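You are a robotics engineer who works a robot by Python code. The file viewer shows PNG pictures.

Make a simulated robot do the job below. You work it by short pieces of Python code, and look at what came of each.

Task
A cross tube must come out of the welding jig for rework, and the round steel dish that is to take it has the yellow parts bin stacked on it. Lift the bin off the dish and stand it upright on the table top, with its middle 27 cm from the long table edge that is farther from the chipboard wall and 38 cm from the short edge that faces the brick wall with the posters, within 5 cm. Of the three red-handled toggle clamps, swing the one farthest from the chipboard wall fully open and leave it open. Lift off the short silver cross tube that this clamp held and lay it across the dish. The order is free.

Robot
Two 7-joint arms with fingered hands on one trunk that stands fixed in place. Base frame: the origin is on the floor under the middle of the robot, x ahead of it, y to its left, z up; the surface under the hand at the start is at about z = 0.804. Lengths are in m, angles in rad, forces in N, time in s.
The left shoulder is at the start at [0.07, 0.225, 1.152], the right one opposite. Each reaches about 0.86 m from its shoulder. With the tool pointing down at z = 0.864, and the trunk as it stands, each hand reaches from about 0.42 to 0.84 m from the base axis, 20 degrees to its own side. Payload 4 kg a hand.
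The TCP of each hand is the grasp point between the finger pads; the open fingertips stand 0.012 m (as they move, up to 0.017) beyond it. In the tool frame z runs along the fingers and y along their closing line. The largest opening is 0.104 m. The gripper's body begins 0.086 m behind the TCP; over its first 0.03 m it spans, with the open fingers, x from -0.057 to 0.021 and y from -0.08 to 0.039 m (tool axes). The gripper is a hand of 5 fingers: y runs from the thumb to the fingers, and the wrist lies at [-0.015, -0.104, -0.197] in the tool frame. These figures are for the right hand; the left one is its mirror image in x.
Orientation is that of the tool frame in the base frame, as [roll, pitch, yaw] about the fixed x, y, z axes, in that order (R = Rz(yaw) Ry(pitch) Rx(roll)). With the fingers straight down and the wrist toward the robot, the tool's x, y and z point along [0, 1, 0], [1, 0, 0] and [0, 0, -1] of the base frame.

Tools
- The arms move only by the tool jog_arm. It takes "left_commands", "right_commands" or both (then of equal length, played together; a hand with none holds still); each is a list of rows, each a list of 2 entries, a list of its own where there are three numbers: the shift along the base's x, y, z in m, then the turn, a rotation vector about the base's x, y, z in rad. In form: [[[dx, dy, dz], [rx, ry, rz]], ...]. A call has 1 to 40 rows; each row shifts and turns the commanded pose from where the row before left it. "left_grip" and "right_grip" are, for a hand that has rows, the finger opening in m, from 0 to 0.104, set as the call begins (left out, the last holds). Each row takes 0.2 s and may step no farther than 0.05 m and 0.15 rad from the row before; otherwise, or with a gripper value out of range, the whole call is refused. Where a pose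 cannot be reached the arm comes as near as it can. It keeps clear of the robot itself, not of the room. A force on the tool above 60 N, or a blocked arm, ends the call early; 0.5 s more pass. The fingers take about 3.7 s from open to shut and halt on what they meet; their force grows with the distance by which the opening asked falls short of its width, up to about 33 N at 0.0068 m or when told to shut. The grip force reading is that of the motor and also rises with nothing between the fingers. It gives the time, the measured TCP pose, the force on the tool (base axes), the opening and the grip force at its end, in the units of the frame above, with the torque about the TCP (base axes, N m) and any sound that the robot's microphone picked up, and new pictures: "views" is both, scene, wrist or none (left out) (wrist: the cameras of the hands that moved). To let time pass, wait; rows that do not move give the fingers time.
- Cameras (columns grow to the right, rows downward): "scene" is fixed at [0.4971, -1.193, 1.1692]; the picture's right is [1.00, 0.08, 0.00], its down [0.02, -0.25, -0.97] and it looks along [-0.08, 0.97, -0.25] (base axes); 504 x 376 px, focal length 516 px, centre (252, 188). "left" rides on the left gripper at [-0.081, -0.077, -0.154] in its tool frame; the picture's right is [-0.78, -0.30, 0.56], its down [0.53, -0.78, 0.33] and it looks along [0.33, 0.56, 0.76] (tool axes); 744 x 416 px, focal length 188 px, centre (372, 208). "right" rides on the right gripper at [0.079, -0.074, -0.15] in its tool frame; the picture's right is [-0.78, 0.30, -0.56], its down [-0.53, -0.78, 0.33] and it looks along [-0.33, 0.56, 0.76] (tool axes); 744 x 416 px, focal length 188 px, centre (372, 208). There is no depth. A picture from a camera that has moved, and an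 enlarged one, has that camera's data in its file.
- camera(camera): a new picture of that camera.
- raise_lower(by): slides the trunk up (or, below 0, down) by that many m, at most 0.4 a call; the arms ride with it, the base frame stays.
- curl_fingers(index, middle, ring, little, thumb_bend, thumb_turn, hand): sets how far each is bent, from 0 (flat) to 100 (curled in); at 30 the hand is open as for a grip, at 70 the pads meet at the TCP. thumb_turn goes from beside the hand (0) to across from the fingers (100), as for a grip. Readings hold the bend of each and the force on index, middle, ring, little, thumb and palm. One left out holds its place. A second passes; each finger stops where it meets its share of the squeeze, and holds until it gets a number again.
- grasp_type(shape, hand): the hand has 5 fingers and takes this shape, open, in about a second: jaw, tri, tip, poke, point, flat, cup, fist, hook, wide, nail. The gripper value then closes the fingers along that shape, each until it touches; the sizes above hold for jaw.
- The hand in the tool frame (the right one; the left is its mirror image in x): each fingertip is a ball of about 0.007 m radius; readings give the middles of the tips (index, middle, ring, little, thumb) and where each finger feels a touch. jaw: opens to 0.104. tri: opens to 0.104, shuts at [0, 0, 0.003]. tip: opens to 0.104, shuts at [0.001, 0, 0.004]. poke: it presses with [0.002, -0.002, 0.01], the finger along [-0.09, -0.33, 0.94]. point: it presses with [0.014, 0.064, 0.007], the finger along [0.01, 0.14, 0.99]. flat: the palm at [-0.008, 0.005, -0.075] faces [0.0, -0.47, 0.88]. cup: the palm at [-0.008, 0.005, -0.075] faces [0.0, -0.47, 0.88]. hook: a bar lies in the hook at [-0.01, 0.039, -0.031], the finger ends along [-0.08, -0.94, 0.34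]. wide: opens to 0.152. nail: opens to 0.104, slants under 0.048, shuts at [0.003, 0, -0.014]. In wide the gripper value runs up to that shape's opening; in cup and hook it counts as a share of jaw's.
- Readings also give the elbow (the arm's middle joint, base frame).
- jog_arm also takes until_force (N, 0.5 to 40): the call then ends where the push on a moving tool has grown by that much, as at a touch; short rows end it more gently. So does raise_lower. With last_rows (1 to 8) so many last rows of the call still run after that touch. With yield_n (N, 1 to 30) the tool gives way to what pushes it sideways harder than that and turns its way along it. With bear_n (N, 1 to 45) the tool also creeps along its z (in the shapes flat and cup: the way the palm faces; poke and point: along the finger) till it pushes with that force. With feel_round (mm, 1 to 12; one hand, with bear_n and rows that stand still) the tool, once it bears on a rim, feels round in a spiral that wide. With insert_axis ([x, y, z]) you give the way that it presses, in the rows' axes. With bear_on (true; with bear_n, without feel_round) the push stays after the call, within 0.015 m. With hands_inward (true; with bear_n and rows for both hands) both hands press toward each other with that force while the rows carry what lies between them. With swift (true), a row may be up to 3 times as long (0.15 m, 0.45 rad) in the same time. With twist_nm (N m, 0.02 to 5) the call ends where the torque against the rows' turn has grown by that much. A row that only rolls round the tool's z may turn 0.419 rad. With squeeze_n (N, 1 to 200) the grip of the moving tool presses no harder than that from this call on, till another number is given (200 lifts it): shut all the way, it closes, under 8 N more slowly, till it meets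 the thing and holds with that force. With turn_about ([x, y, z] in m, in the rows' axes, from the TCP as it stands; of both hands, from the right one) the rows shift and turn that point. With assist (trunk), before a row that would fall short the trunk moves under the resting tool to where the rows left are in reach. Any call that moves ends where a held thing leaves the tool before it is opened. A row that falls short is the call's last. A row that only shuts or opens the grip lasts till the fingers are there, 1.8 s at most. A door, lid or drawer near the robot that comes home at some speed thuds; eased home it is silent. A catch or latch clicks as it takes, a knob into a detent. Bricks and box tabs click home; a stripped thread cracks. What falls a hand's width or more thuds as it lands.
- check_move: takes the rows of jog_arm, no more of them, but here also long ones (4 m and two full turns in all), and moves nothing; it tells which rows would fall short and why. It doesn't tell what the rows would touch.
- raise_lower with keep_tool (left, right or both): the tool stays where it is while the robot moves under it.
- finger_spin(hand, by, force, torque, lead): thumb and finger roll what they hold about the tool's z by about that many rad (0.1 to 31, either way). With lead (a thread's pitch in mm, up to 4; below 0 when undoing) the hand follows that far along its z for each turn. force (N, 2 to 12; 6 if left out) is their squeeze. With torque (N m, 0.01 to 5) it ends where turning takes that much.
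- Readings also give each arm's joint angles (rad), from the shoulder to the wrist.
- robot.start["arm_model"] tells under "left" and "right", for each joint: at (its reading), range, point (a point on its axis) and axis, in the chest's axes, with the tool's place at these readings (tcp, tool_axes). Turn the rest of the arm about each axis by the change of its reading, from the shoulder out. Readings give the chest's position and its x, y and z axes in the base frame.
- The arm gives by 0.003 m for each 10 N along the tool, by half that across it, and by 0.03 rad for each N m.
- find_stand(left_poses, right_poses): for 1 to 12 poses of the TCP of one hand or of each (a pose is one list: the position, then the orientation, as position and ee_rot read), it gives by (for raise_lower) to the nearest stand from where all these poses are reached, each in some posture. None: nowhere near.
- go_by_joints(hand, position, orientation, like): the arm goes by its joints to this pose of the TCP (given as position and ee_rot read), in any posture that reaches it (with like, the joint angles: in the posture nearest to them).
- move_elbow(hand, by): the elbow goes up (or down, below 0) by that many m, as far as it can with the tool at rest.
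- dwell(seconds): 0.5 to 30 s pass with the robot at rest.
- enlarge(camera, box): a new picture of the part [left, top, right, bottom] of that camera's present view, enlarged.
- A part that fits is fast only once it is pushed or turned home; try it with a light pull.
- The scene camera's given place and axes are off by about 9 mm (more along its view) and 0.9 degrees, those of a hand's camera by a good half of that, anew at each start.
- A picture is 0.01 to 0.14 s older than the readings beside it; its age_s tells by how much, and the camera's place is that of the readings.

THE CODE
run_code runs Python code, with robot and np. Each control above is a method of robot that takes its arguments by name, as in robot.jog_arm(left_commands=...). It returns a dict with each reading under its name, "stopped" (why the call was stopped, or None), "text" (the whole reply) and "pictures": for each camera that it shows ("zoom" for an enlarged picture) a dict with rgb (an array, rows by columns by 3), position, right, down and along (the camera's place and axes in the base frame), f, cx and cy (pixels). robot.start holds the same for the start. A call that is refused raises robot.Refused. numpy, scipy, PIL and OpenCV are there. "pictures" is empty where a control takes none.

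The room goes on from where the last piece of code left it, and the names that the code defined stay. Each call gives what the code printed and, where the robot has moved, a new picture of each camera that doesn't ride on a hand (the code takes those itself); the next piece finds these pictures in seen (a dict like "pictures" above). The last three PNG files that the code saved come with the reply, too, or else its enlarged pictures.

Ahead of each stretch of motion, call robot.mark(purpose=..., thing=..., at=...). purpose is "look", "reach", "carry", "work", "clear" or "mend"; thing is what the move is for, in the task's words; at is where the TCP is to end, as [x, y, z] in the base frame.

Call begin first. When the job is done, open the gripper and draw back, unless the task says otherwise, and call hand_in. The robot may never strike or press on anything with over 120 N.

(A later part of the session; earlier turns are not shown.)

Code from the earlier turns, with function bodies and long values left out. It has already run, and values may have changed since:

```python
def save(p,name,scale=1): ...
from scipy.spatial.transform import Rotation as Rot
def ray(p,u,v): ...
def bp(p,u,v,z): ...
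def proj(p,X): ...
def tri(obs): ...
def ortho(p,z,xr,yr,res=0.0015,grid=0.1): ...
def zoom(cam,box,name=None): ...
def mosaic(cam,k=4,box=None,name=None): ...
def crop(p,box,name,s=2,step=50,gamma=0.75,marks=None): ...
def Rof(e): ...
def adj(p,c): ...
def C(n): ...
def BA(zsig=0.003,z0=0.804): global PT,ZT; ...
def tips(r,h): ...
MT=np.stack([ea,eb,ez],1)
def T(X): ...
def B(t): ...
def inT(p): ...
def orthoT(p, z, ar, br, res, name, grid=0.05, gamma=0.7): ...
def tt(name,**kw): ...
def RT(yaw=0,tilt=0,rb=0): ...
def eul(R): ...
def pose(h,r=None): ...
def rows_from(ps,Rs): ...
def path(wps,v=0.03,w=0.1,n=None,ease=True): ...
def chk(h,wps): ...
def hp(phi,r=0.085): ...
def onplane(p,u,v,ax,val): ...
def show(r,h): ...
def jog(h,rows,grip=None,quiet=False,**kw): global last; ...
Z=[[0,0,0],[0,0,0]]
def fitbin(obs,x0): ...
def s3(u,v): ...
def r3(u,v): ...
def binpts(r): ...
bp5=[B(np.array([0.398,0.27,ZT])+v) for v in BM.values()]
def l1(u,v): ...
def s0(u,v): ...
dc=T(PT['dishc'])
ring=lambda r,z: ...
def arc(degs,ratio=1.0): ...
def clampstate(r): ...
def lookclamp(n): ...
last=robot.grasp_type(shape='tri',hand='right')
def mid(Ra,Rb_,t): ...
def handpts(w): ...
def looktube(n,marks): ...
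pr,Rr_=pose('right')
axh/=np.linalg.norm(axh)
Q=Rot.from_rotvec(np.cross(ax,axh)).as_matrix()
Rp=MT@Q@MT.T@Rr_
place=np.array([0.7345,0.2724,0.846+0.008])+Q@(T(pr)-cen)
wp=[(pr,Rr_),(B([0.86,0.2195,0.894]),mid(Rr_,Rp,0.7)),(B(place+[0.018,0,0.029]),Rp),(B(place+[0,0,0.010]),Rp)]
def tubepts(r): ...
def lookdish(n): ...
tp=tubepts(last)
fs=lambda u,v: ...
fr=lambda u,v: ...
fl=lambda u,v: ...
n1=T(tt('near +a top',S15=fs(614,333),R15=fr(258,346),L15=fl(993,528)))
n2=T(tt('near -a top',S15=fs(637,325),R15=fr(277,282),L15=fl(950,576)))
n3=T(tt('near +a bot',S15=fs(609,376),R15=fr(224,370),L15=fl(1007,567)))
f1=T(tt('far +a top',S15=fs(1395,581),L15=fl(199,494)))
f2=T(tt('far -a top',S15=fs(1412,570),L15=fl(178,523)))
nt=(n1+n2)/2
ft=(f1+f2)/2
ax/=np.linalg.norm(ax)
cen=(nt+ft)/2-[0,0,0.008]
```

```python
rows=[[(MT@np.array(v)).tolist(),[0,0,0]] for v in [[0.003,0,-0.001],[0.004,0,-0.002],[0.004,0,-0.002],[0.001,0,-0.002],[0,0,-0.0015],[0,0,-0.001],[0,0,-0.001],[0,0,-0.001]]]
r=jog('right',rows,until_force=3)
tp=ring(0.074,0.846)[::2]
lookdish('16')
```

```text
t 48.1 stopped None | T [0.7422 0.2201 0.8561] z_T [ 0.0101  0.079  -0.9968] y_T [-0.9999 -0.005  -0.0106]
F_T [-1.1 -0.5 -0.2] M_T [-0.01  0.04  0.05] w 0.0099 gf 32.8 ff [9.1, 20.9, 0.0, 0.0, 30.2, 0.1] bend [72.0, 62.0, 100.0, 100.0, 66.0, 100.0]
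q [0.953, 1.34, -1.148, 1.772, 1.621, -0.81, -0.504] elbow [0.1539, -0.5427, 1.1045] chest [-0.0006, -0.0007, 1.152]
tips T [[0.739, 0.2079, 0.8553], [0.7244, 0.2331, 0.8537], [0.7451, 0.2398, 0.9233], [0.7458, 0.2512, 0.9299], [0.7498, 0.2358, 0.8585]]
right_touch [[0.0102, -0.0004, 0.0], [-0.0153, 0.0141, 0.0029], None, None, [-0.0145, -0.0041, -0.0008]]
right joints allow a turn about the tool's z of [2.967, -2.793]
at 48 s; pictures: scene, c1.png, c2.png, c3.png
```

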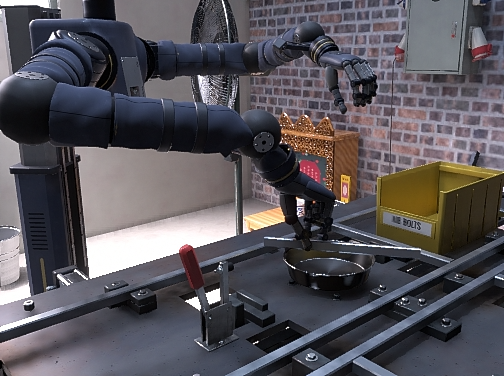

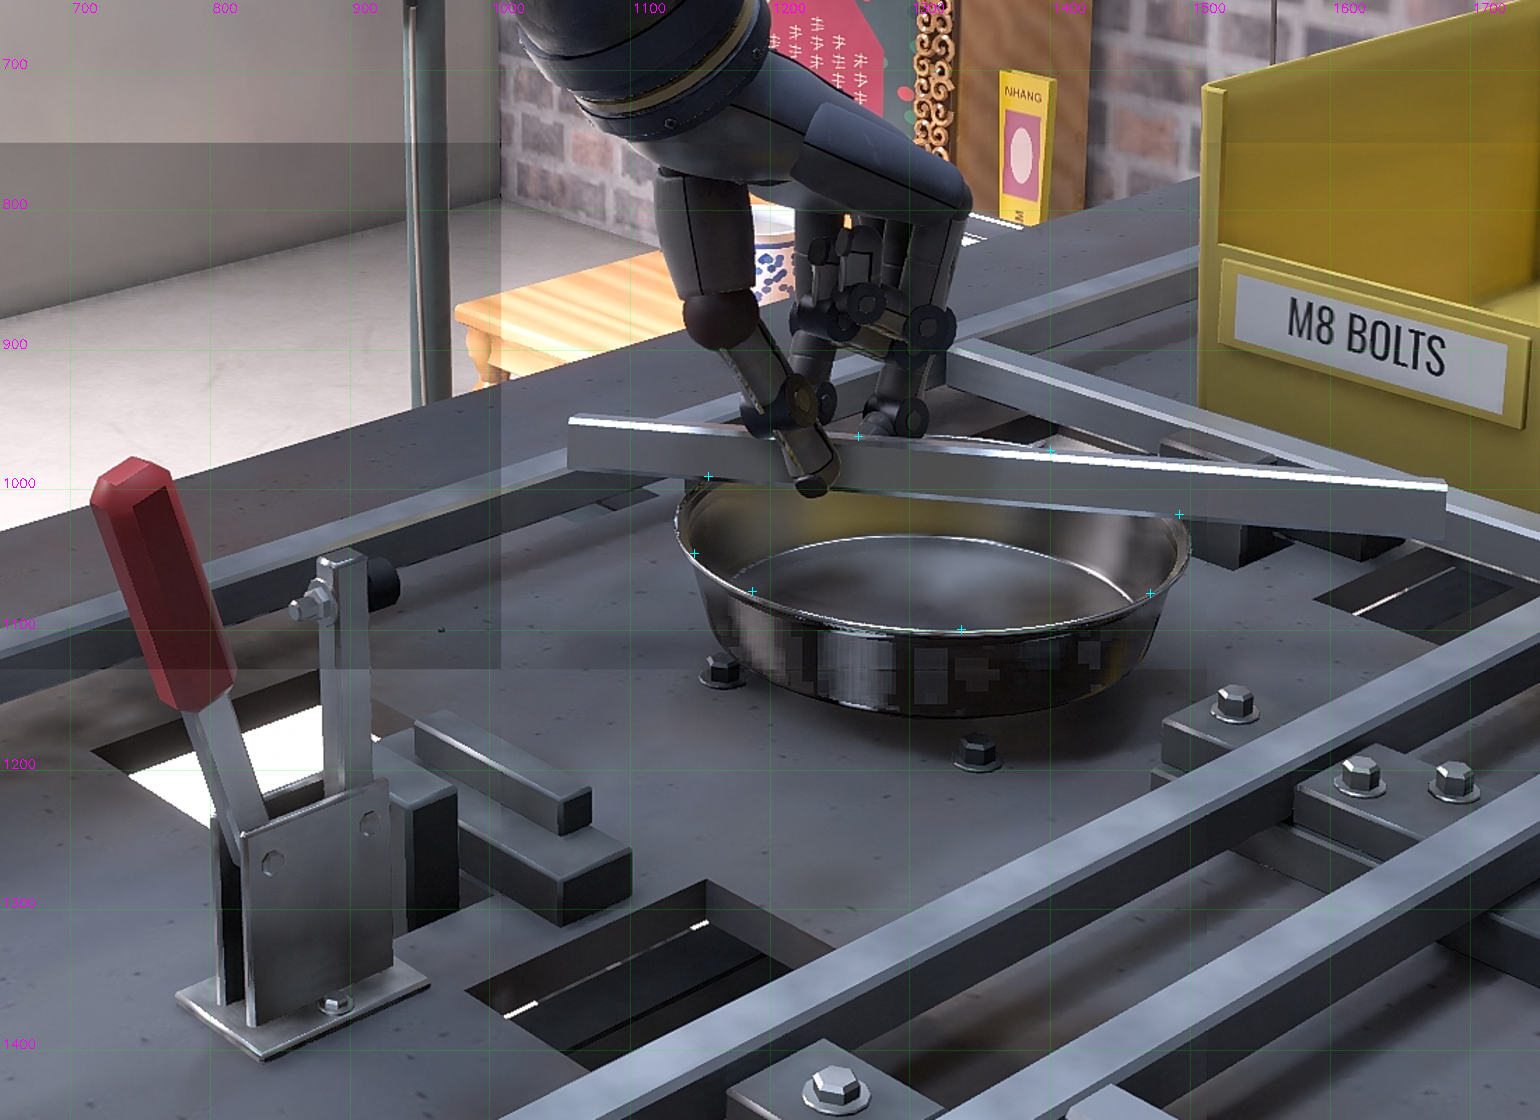

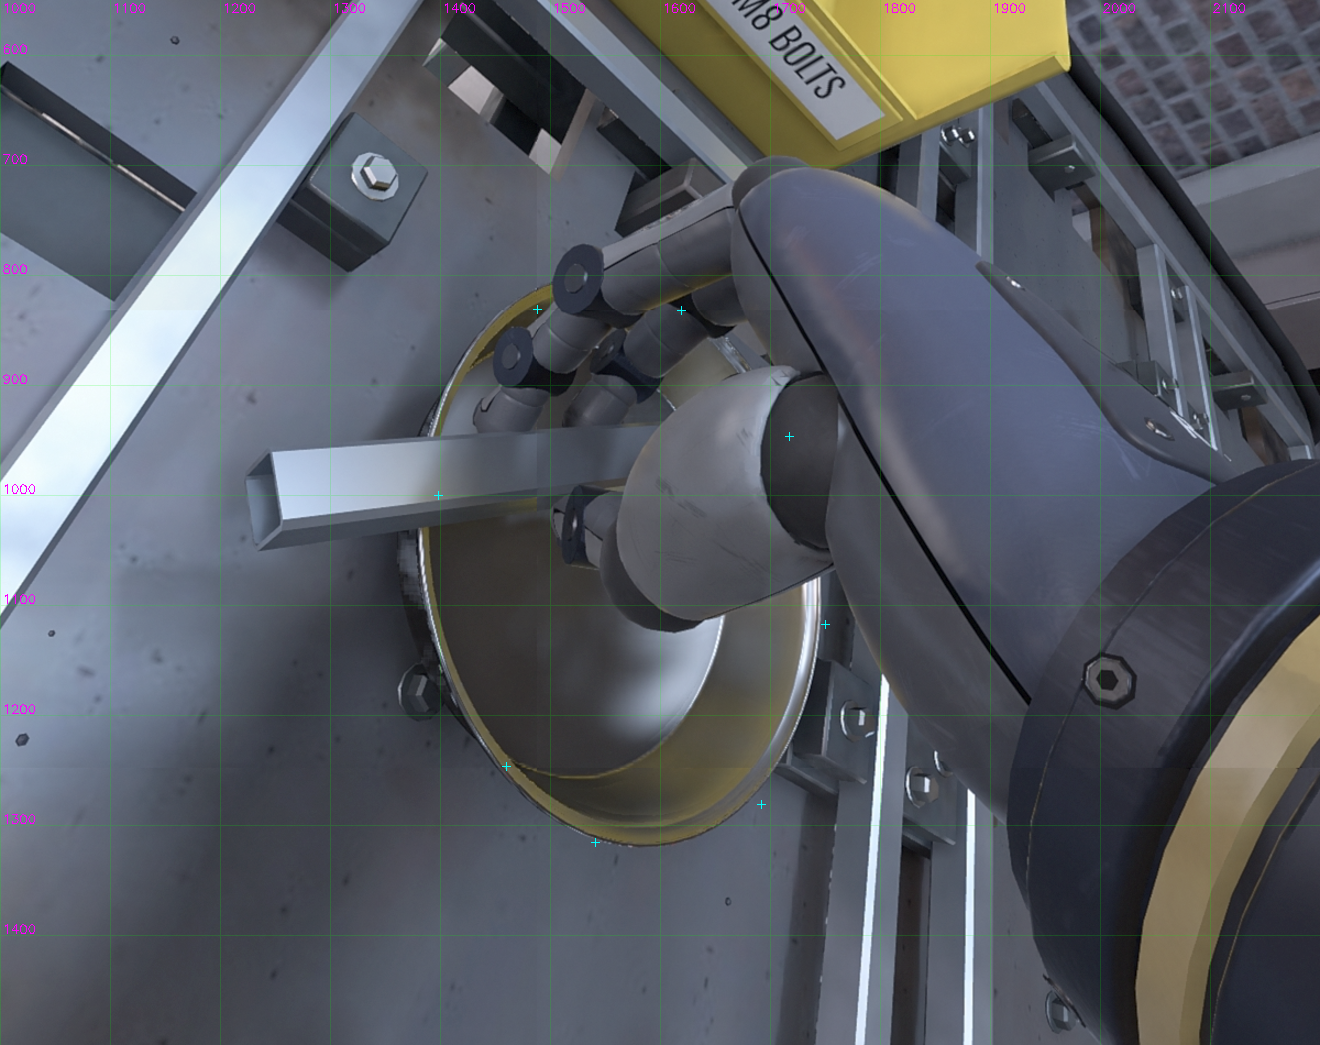

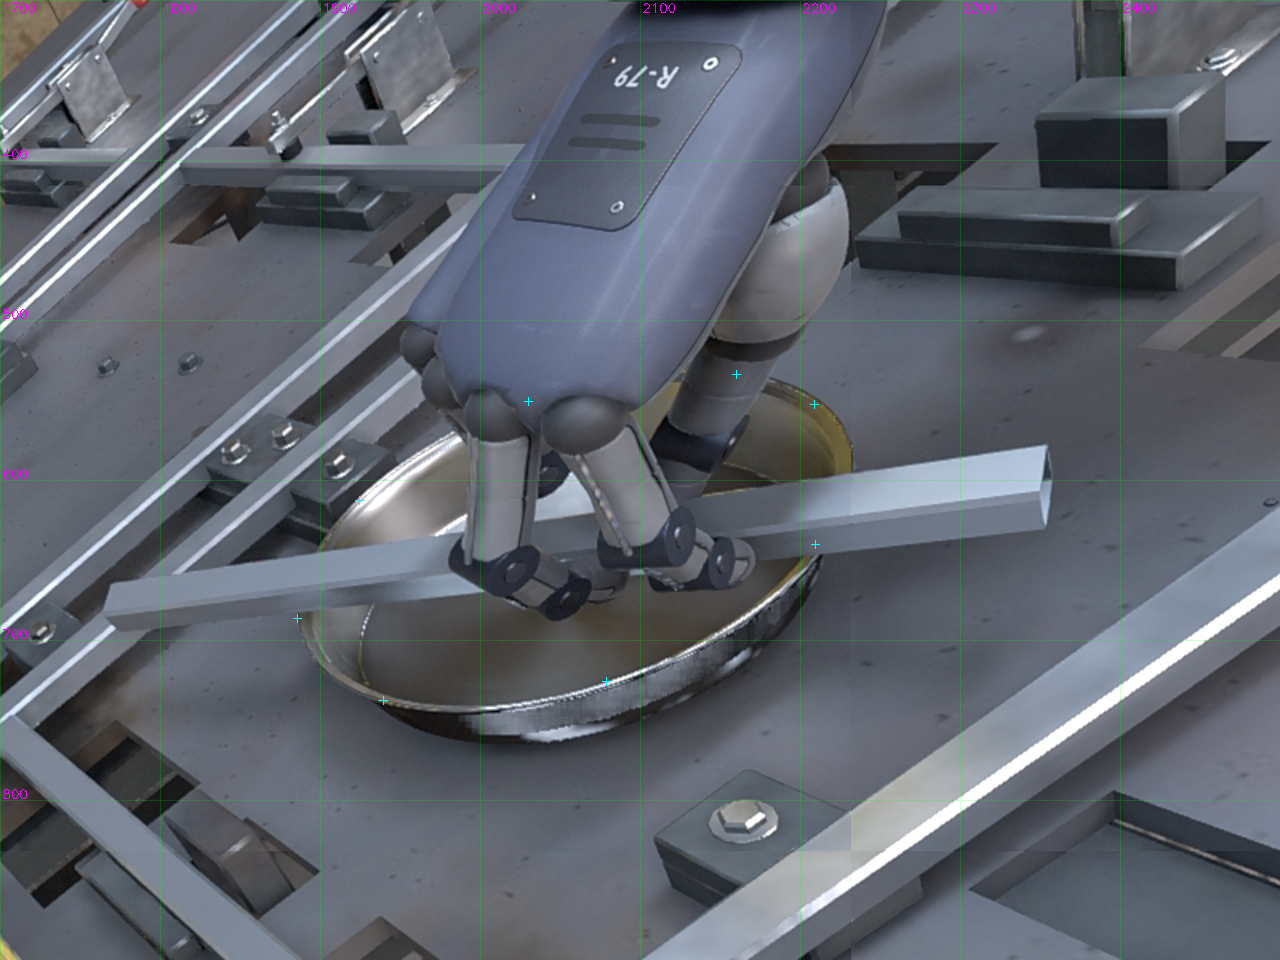

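```python
n1=T(tt('near +a top',S16=fs(571,419),R16=fr(281,521),L16=fl(1047,445)))
n2=T(tt('near -a top',R16=fr(272,452),L16=fl(1039,484)))
n3=T(tt('near +a bot',S16=fs(568,467),R16=fr(259,549),L16=fl(1053,487)))
n4=T(tt('near -a bot',R16=fr(246,478),L16=fl(1046,528)))
f1=T(tt('far +a top',S16=fs(1446,486),L16=fl(112,583)))
f2=T(tt('far -a top',S16=fs(1440,478),L16=fl(103,613)))
nt=(n1+n2)/2;ft=(f1+f2)/2;ax=ft-nt;print('len',np.linalg.norm(ax));ax/=np.linalg.norm(ax)
print('yaw',np.degrees(np.arctan2(ax[0],ax[1])),'pitch',np.degrees(np.arcsin(ax[2])),n1-n2,n1-n3,f1-f2)
cen=(nt+ft)/2-[0,0,0.008];print(cen)
off=cen-dc; print('along',off[:2]@ax[:2],'lateral',off[0]*ax[1]-off[1]*ax[0])
mosaic('scene',4,[260,190,500,280],'S17');crop(C('S17'),[650,650,1750,1450],'c1.png',1.4,100,marks=[B(n1),B(f1)])
```

```text
near +a top T [0.7845 0.1681 0.8634] B [ 0.445  -0.3587  0.8634] [0.0014 0.002  0.0021]
near -a top T [0.7739 0.1596 0.8655] B [ 0.4466 -0.3452  0.8655] [0.0016 0.0016]
near +a bot T [0.7869 0.1701 0.8482] B [ 0.4447 -0.3619  0.8482] [0.0006 0.0008 0.0008]
near -a bot T [0.7756 0.1613 0.8489] B [ 0.4465 -0.3476  0.8489] [0.0011 0.0011]
far +a top T [0.6441 0.3833 0.8666] B [ 0.6965 -0.4114  0.8666] [0.0006 0.0006]
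far -a top T [0.6327 0.3747 0.8637] B [ 0.6985 -0.3973  0.8637] [0.0003 0.0003]
len 0.25708853445931085
yaw -33.19375277689045 pitch 0.15038849699668758 [ 0.0106  0.0084 -0.0021] [-0.0024 -0.002   0.0153] [0.0114 0.0086 0.0029]
[0.7088 0.2714 0.8568]
along 0.013218433075349883 lateral -0.02201497145873895
at 48 s; pictures: c1.png
```

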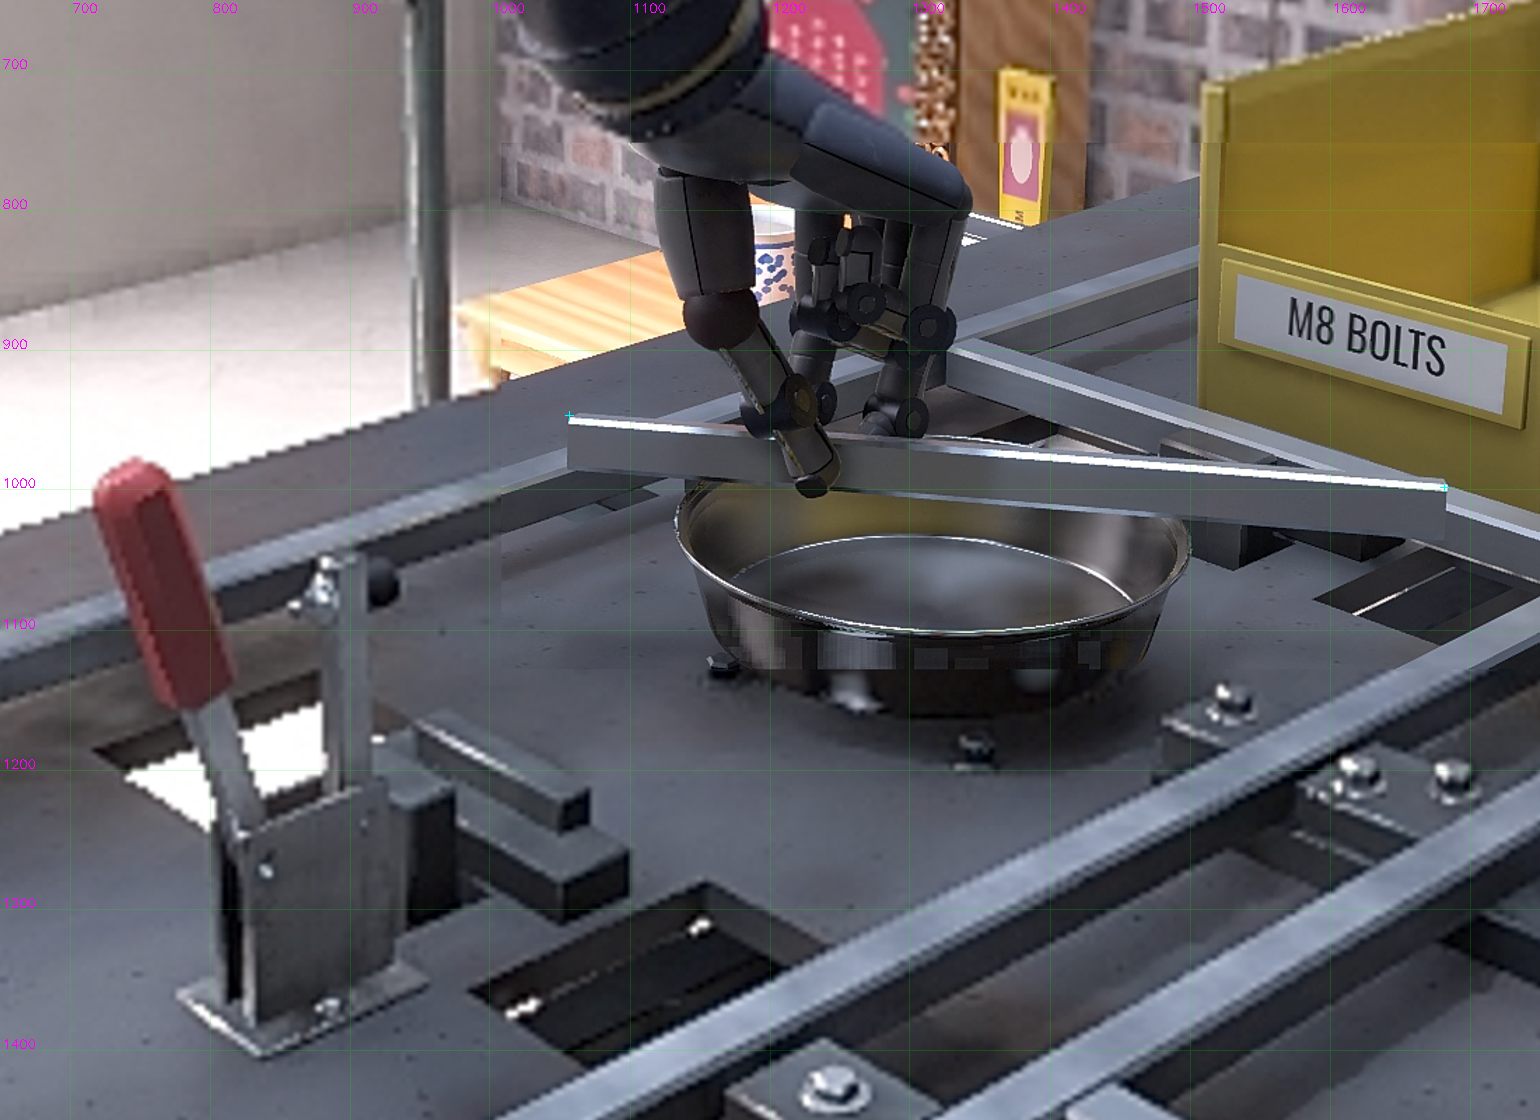

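```python
endR=B([0.80,0.15,1.03])
robot.mark(purpose='clear',thing='short silver cross tube',at=endR.tolist())
r=jog('right',[Z],0.045)
lookdish('18')
```

```text
t 49.6 stopped None | T [0.7421 0.22   0.856 ] z_T [ 0.0101  0.079  -0.9968] y_T [-0.9999 -0.005  -0.0106]
F_T [-0.4  0.   0.2] M_T [0.02 0.04 0.  ] w 0.0448 gf 0.1 ff [0.0, 0.0, 0.0, 0.0, 0.0, 0.0] bend [52.0, 52.0, 97.0, 96.0, 52.0, 100.0]
q [0.953, 1.34, -1.148, 1.772, 1.621, -0.81, -0.504] elbow [0.1539, -0.5427, 1.1045] chest [-0.0006, -0.0006, 1.152]
tips T [[0.7132, 0.2118, 0.8506], [0.7122, 0.2294, 0.8523], [0.7482, 0.2403, 0.9152], [0.7508, 0.2502, 0.9211], [0.7721, 0.2205, 0.8535]]
left_mean force [0.01, -0.11, 0.07]
right_mean force [-0.03, 0.22, 0.09]
right joints allow a turn about the tool's z of [2.967, -2.793]
at 50 s; pictures: scene, c1.png, c2.png, c3.png
```

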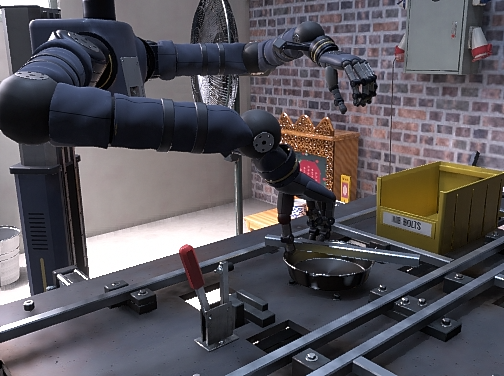

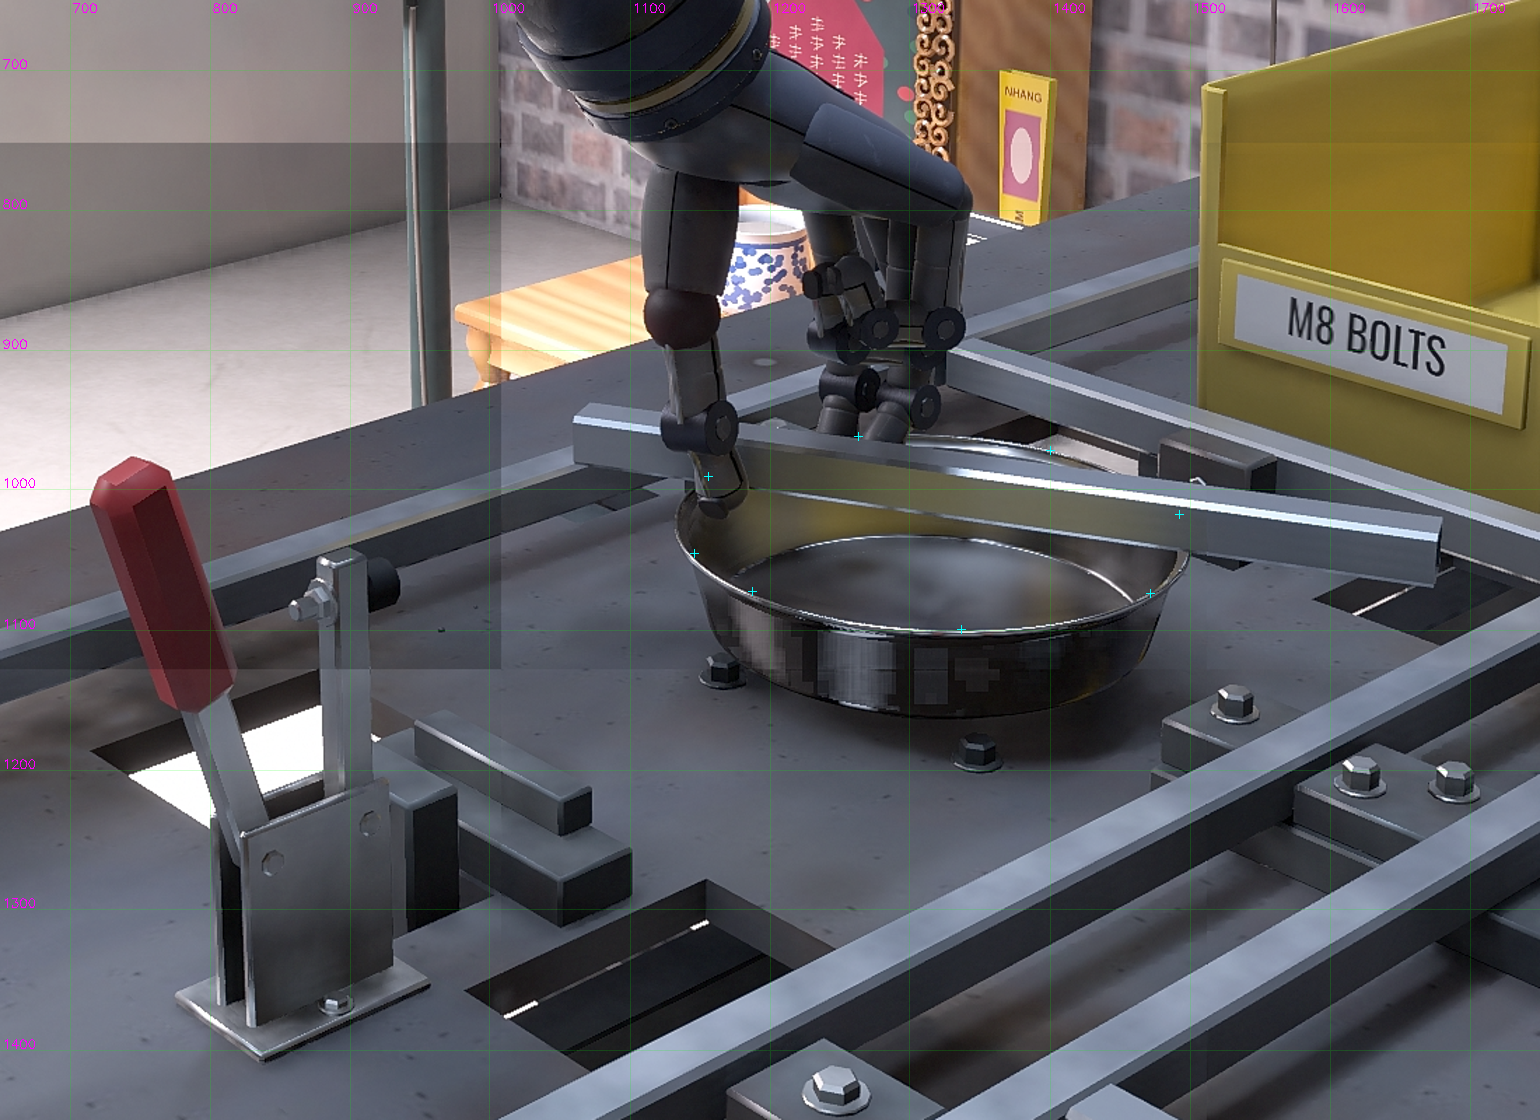

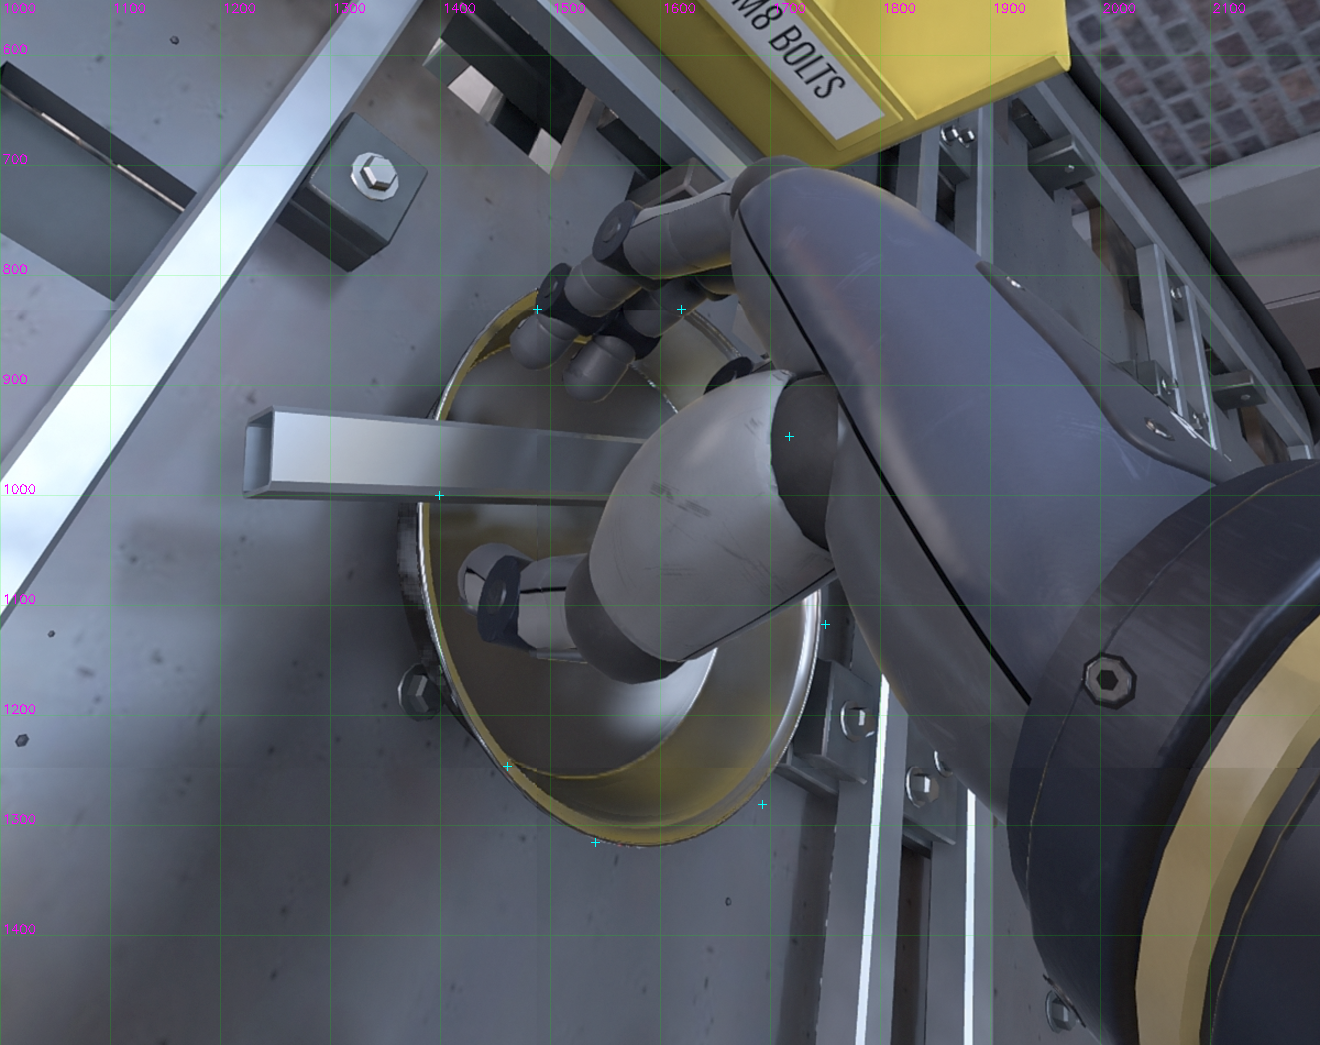

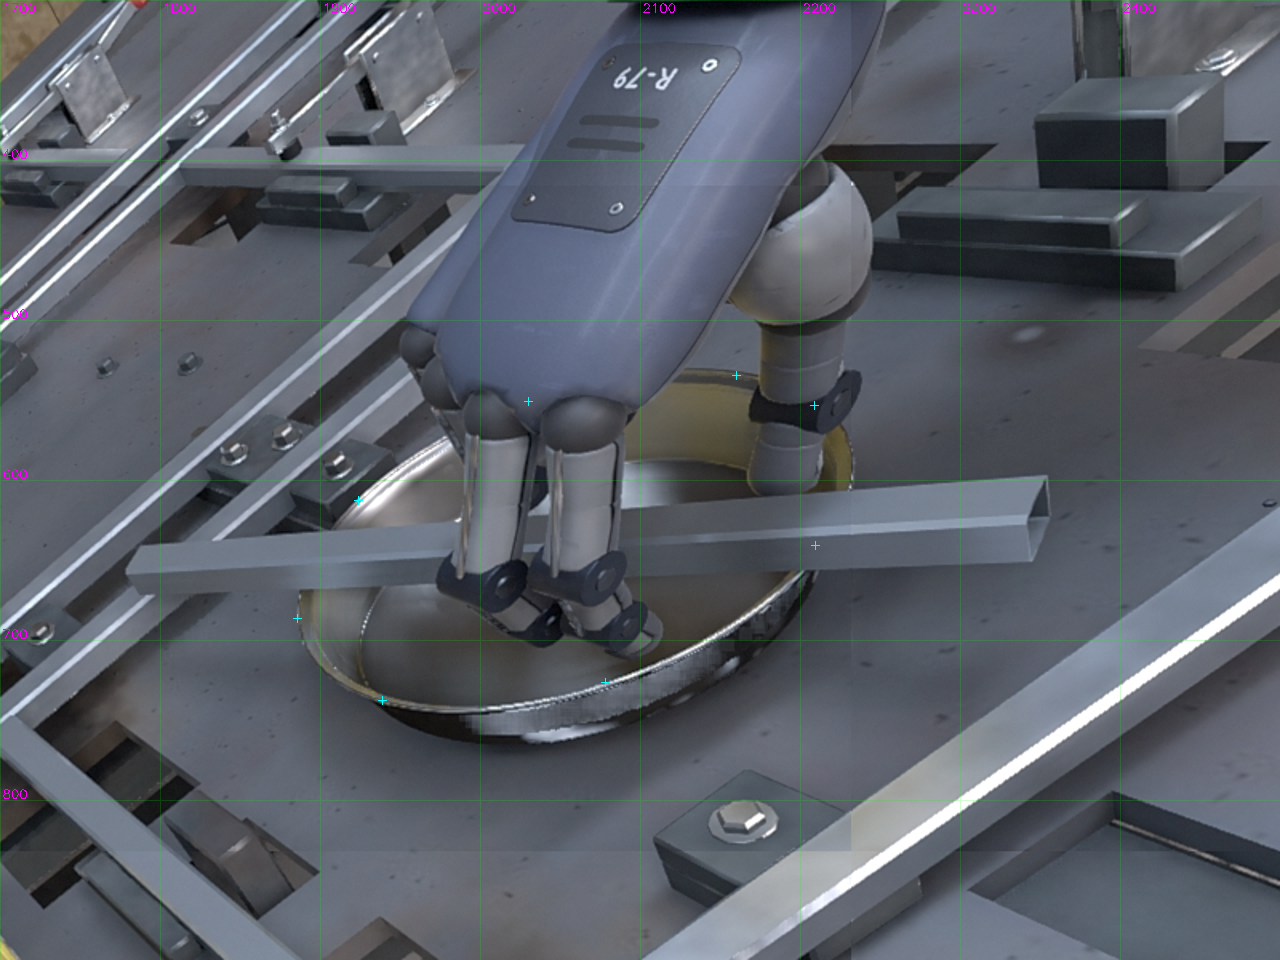

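```python
pr,Rr2=pose('right')
rows=path([(pr,Rr2),(pr+[0,0,0.07],Rr2),(endR,Rr2)],v=0.028)
last=robot.jog_arm(right_commands=rows,left_commands=[Z]*len(rows),right_grip=0.09,left_grip=0.09);show(last,'right')
mosaic('scene',4,name='S19');mosaic('right',4,[0,0,550,416],'R19');mosaic('left',4,[200,0,744,310],'L19')
crop(C('S19'),[400,500,2016,1504],'c1.png',1,100,marks=bp5)
crop(C('R19'),[900,400,2100,1500],'c2.png',1.1,100)
crop(C('L19'),[1200,0,2976,1250],'c3.png',1,100,marks=bp5)
```

```text
t 52.1 stopped None | T [0.8001 0.1497 1.0284] z_T [ 0.0102  0.082  -0.9966] y_T [-0.9999 -0.0039 -0.0106]
F_T [ 0.2  0.2 -0.3] M_T [ 0.01 -0.01  0.  ] w 0.0895 gf 0.0 ff [0.0, 0.1, 0.0, 0.1, 0.0, 0.0] bend [35.0, 35.0, 95.0, 96.0, 36.0, 98.0]
q [1.161, 1.628, -0.916, 2.103, 1.838, -1.14, -0.335] elbow [0.0716, -0.5548, 1.1655] chest [-0.0006, -0.0006, 1.152]
tips T [[0.7486, 0.1409, 1.0232], [0.7473, 0.1587, 1.0248], [0.8064, 0.17, 1.0851], [0.8076, 0.1805, 1.0936], [0.8526, 0.1517, 1.026]]
left joints allow a turn about the tool's z of [1.745, -2.967]
right joints allow a turn about the tool's z of [1.571, -2.967]
at 52 s; pictures: scene, c1.png, c2.png, c3.png
```

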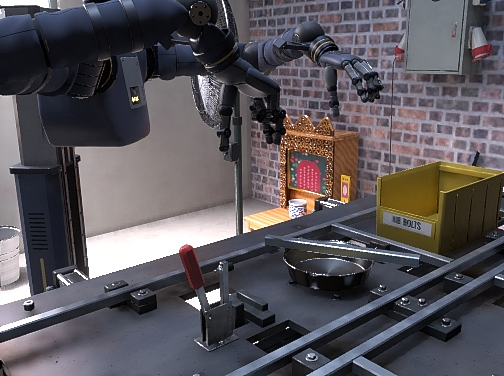

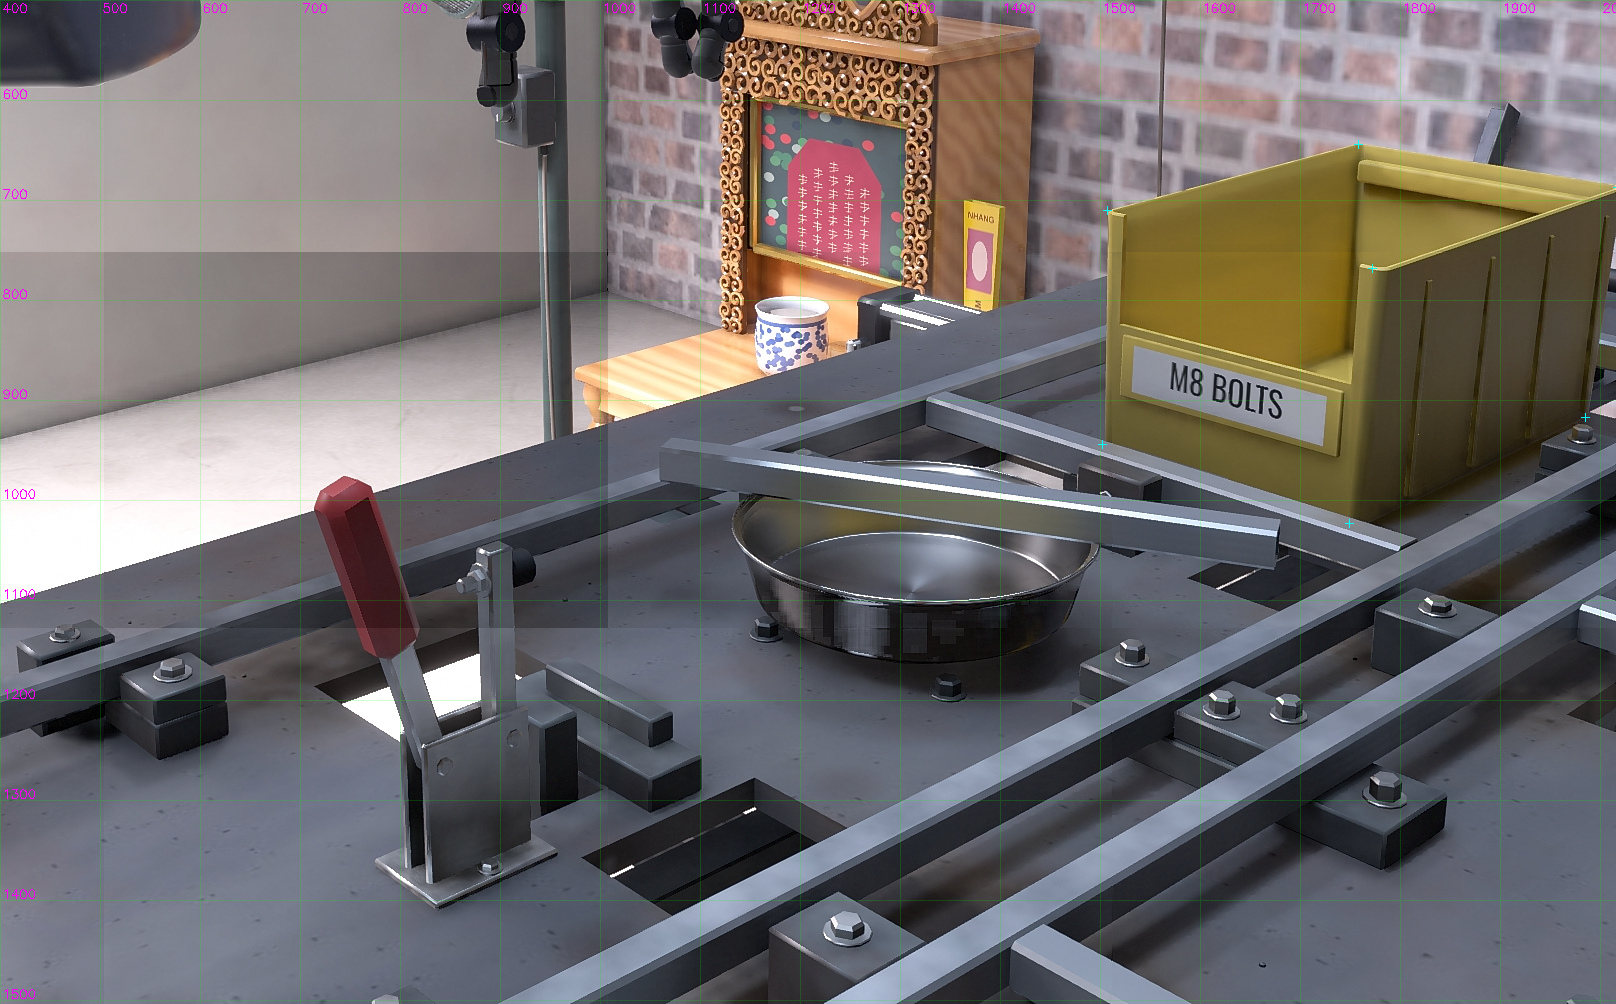

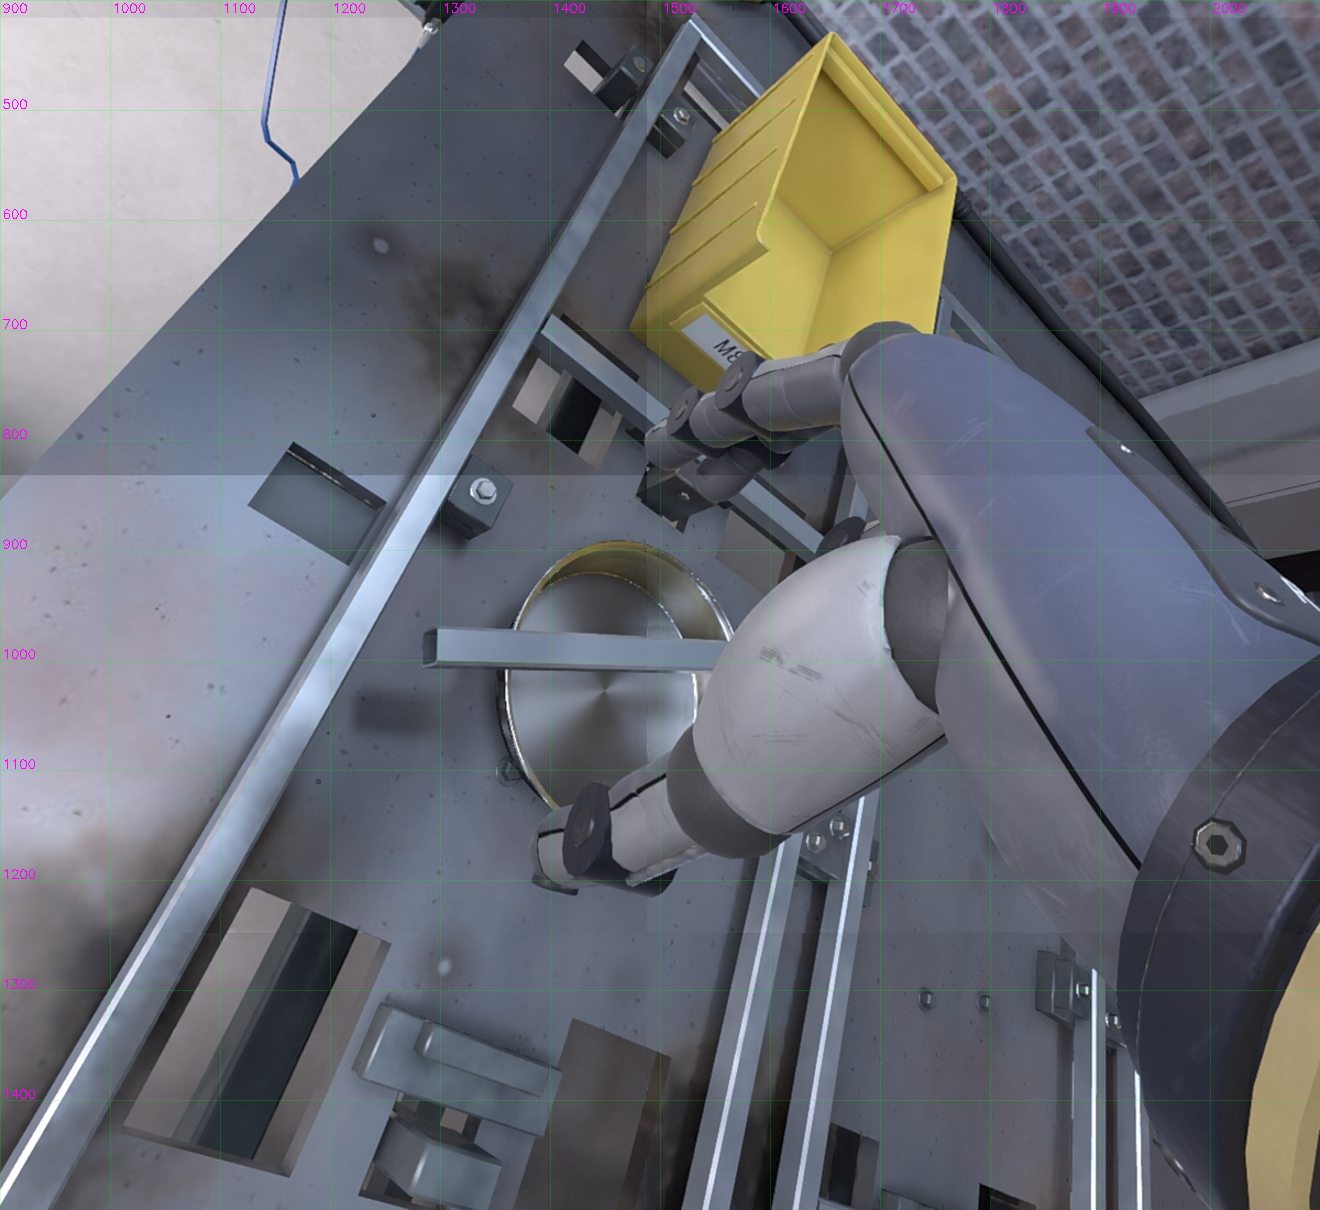

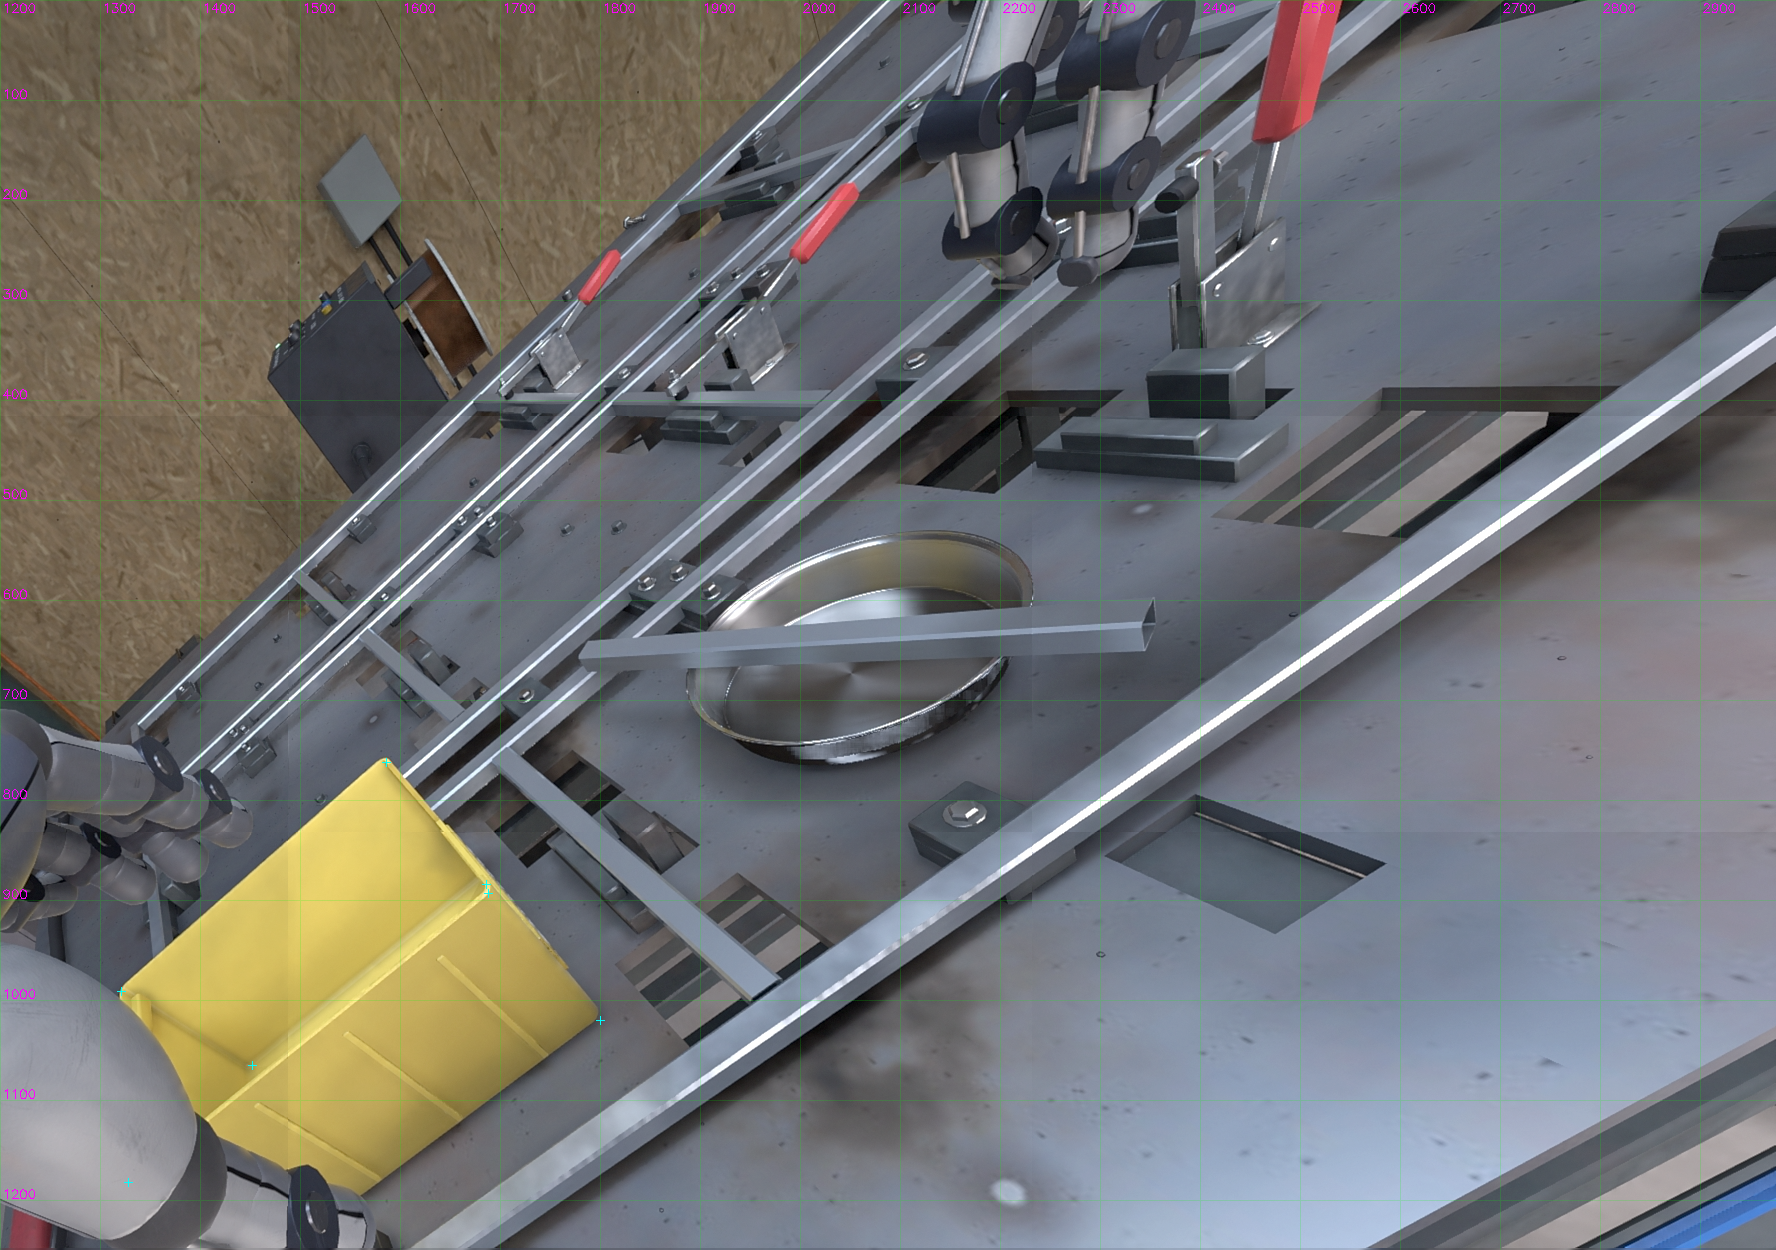

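```python
n1=T(tt('near +a top',S19=(1060,950),L19=(2354,598),R19=(900+437/1.1,400+661/1.1)))
n2=T(tt('near -a top',S19=(1071,938),L19=(2343,622),R19=(900+436/1.1,400+628/1.1)))
f1=T(tt('far +a top',S19=(1677,1031),L19=(1787,641)));f2=T(tt('far -a top',S19=(1679,1019),L19=(1779,657)))
print('tube middle',(n1+n2+f1+f2)/4,'dish',dc)
xb=fitbin([('S19','bnt',(1760,644)),('S19','fnt',(1511,711)),('S19','fft',(1780,768)),('R19','bnt',(900+831/1.1,400+33/1.1)),('R19','bft',(900+956/1.1,400+180/1.1)),('R19','fnt',(900+759/1.1,400+236/1.1)),('R19','fnb',(900+632/1.1,400+328/1.1)),('L19','fft',(1586,759)),('L19','fnb',(1798,1016)),('L19','bft',(1321,992))],[0.4,0.27,0.8,0,0,0])
```

```text
near +a top T [0.7788 0.1638 0.8604] B [ 0.446  -0.3516  0.8604] [0.0011 0.0016 0.0015]
near -a top T [0.7669 0.1573 0.8611] B [ 0.4498 -0.3387  0.8611] [0.001  0.0018 0.0018]
far +a top T [0.6656 0.3957 0.8626] B [ 0.6901 -0.4353  0.8626] [0.0004 0.0004]
far -a top T [0.6535 0.3887 0.862 ] B [ 0.6937 -0.4219  0.862 ] [0.0001 0.0001]
tube middle [0.7162 0.2764 0.8615] dish [0.7345 0.2724 0.8151]
pos [0.3974 0.2709 0.8044] rot deg [-0.1269 -0.0384  0.2893] [-0.2 -1.2  0.3 -1.6 -2.6 -1.1  1.5  2.4 -1.8  0.3  1.8  2.6 -1.6  3.9
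 -2.2  2.5 -0.4  2.2 -1.2 -0.1]
at 52 s; pictures: none, as the robot has not moved
```

Request:
hand_in()

```text
Handed in.
```

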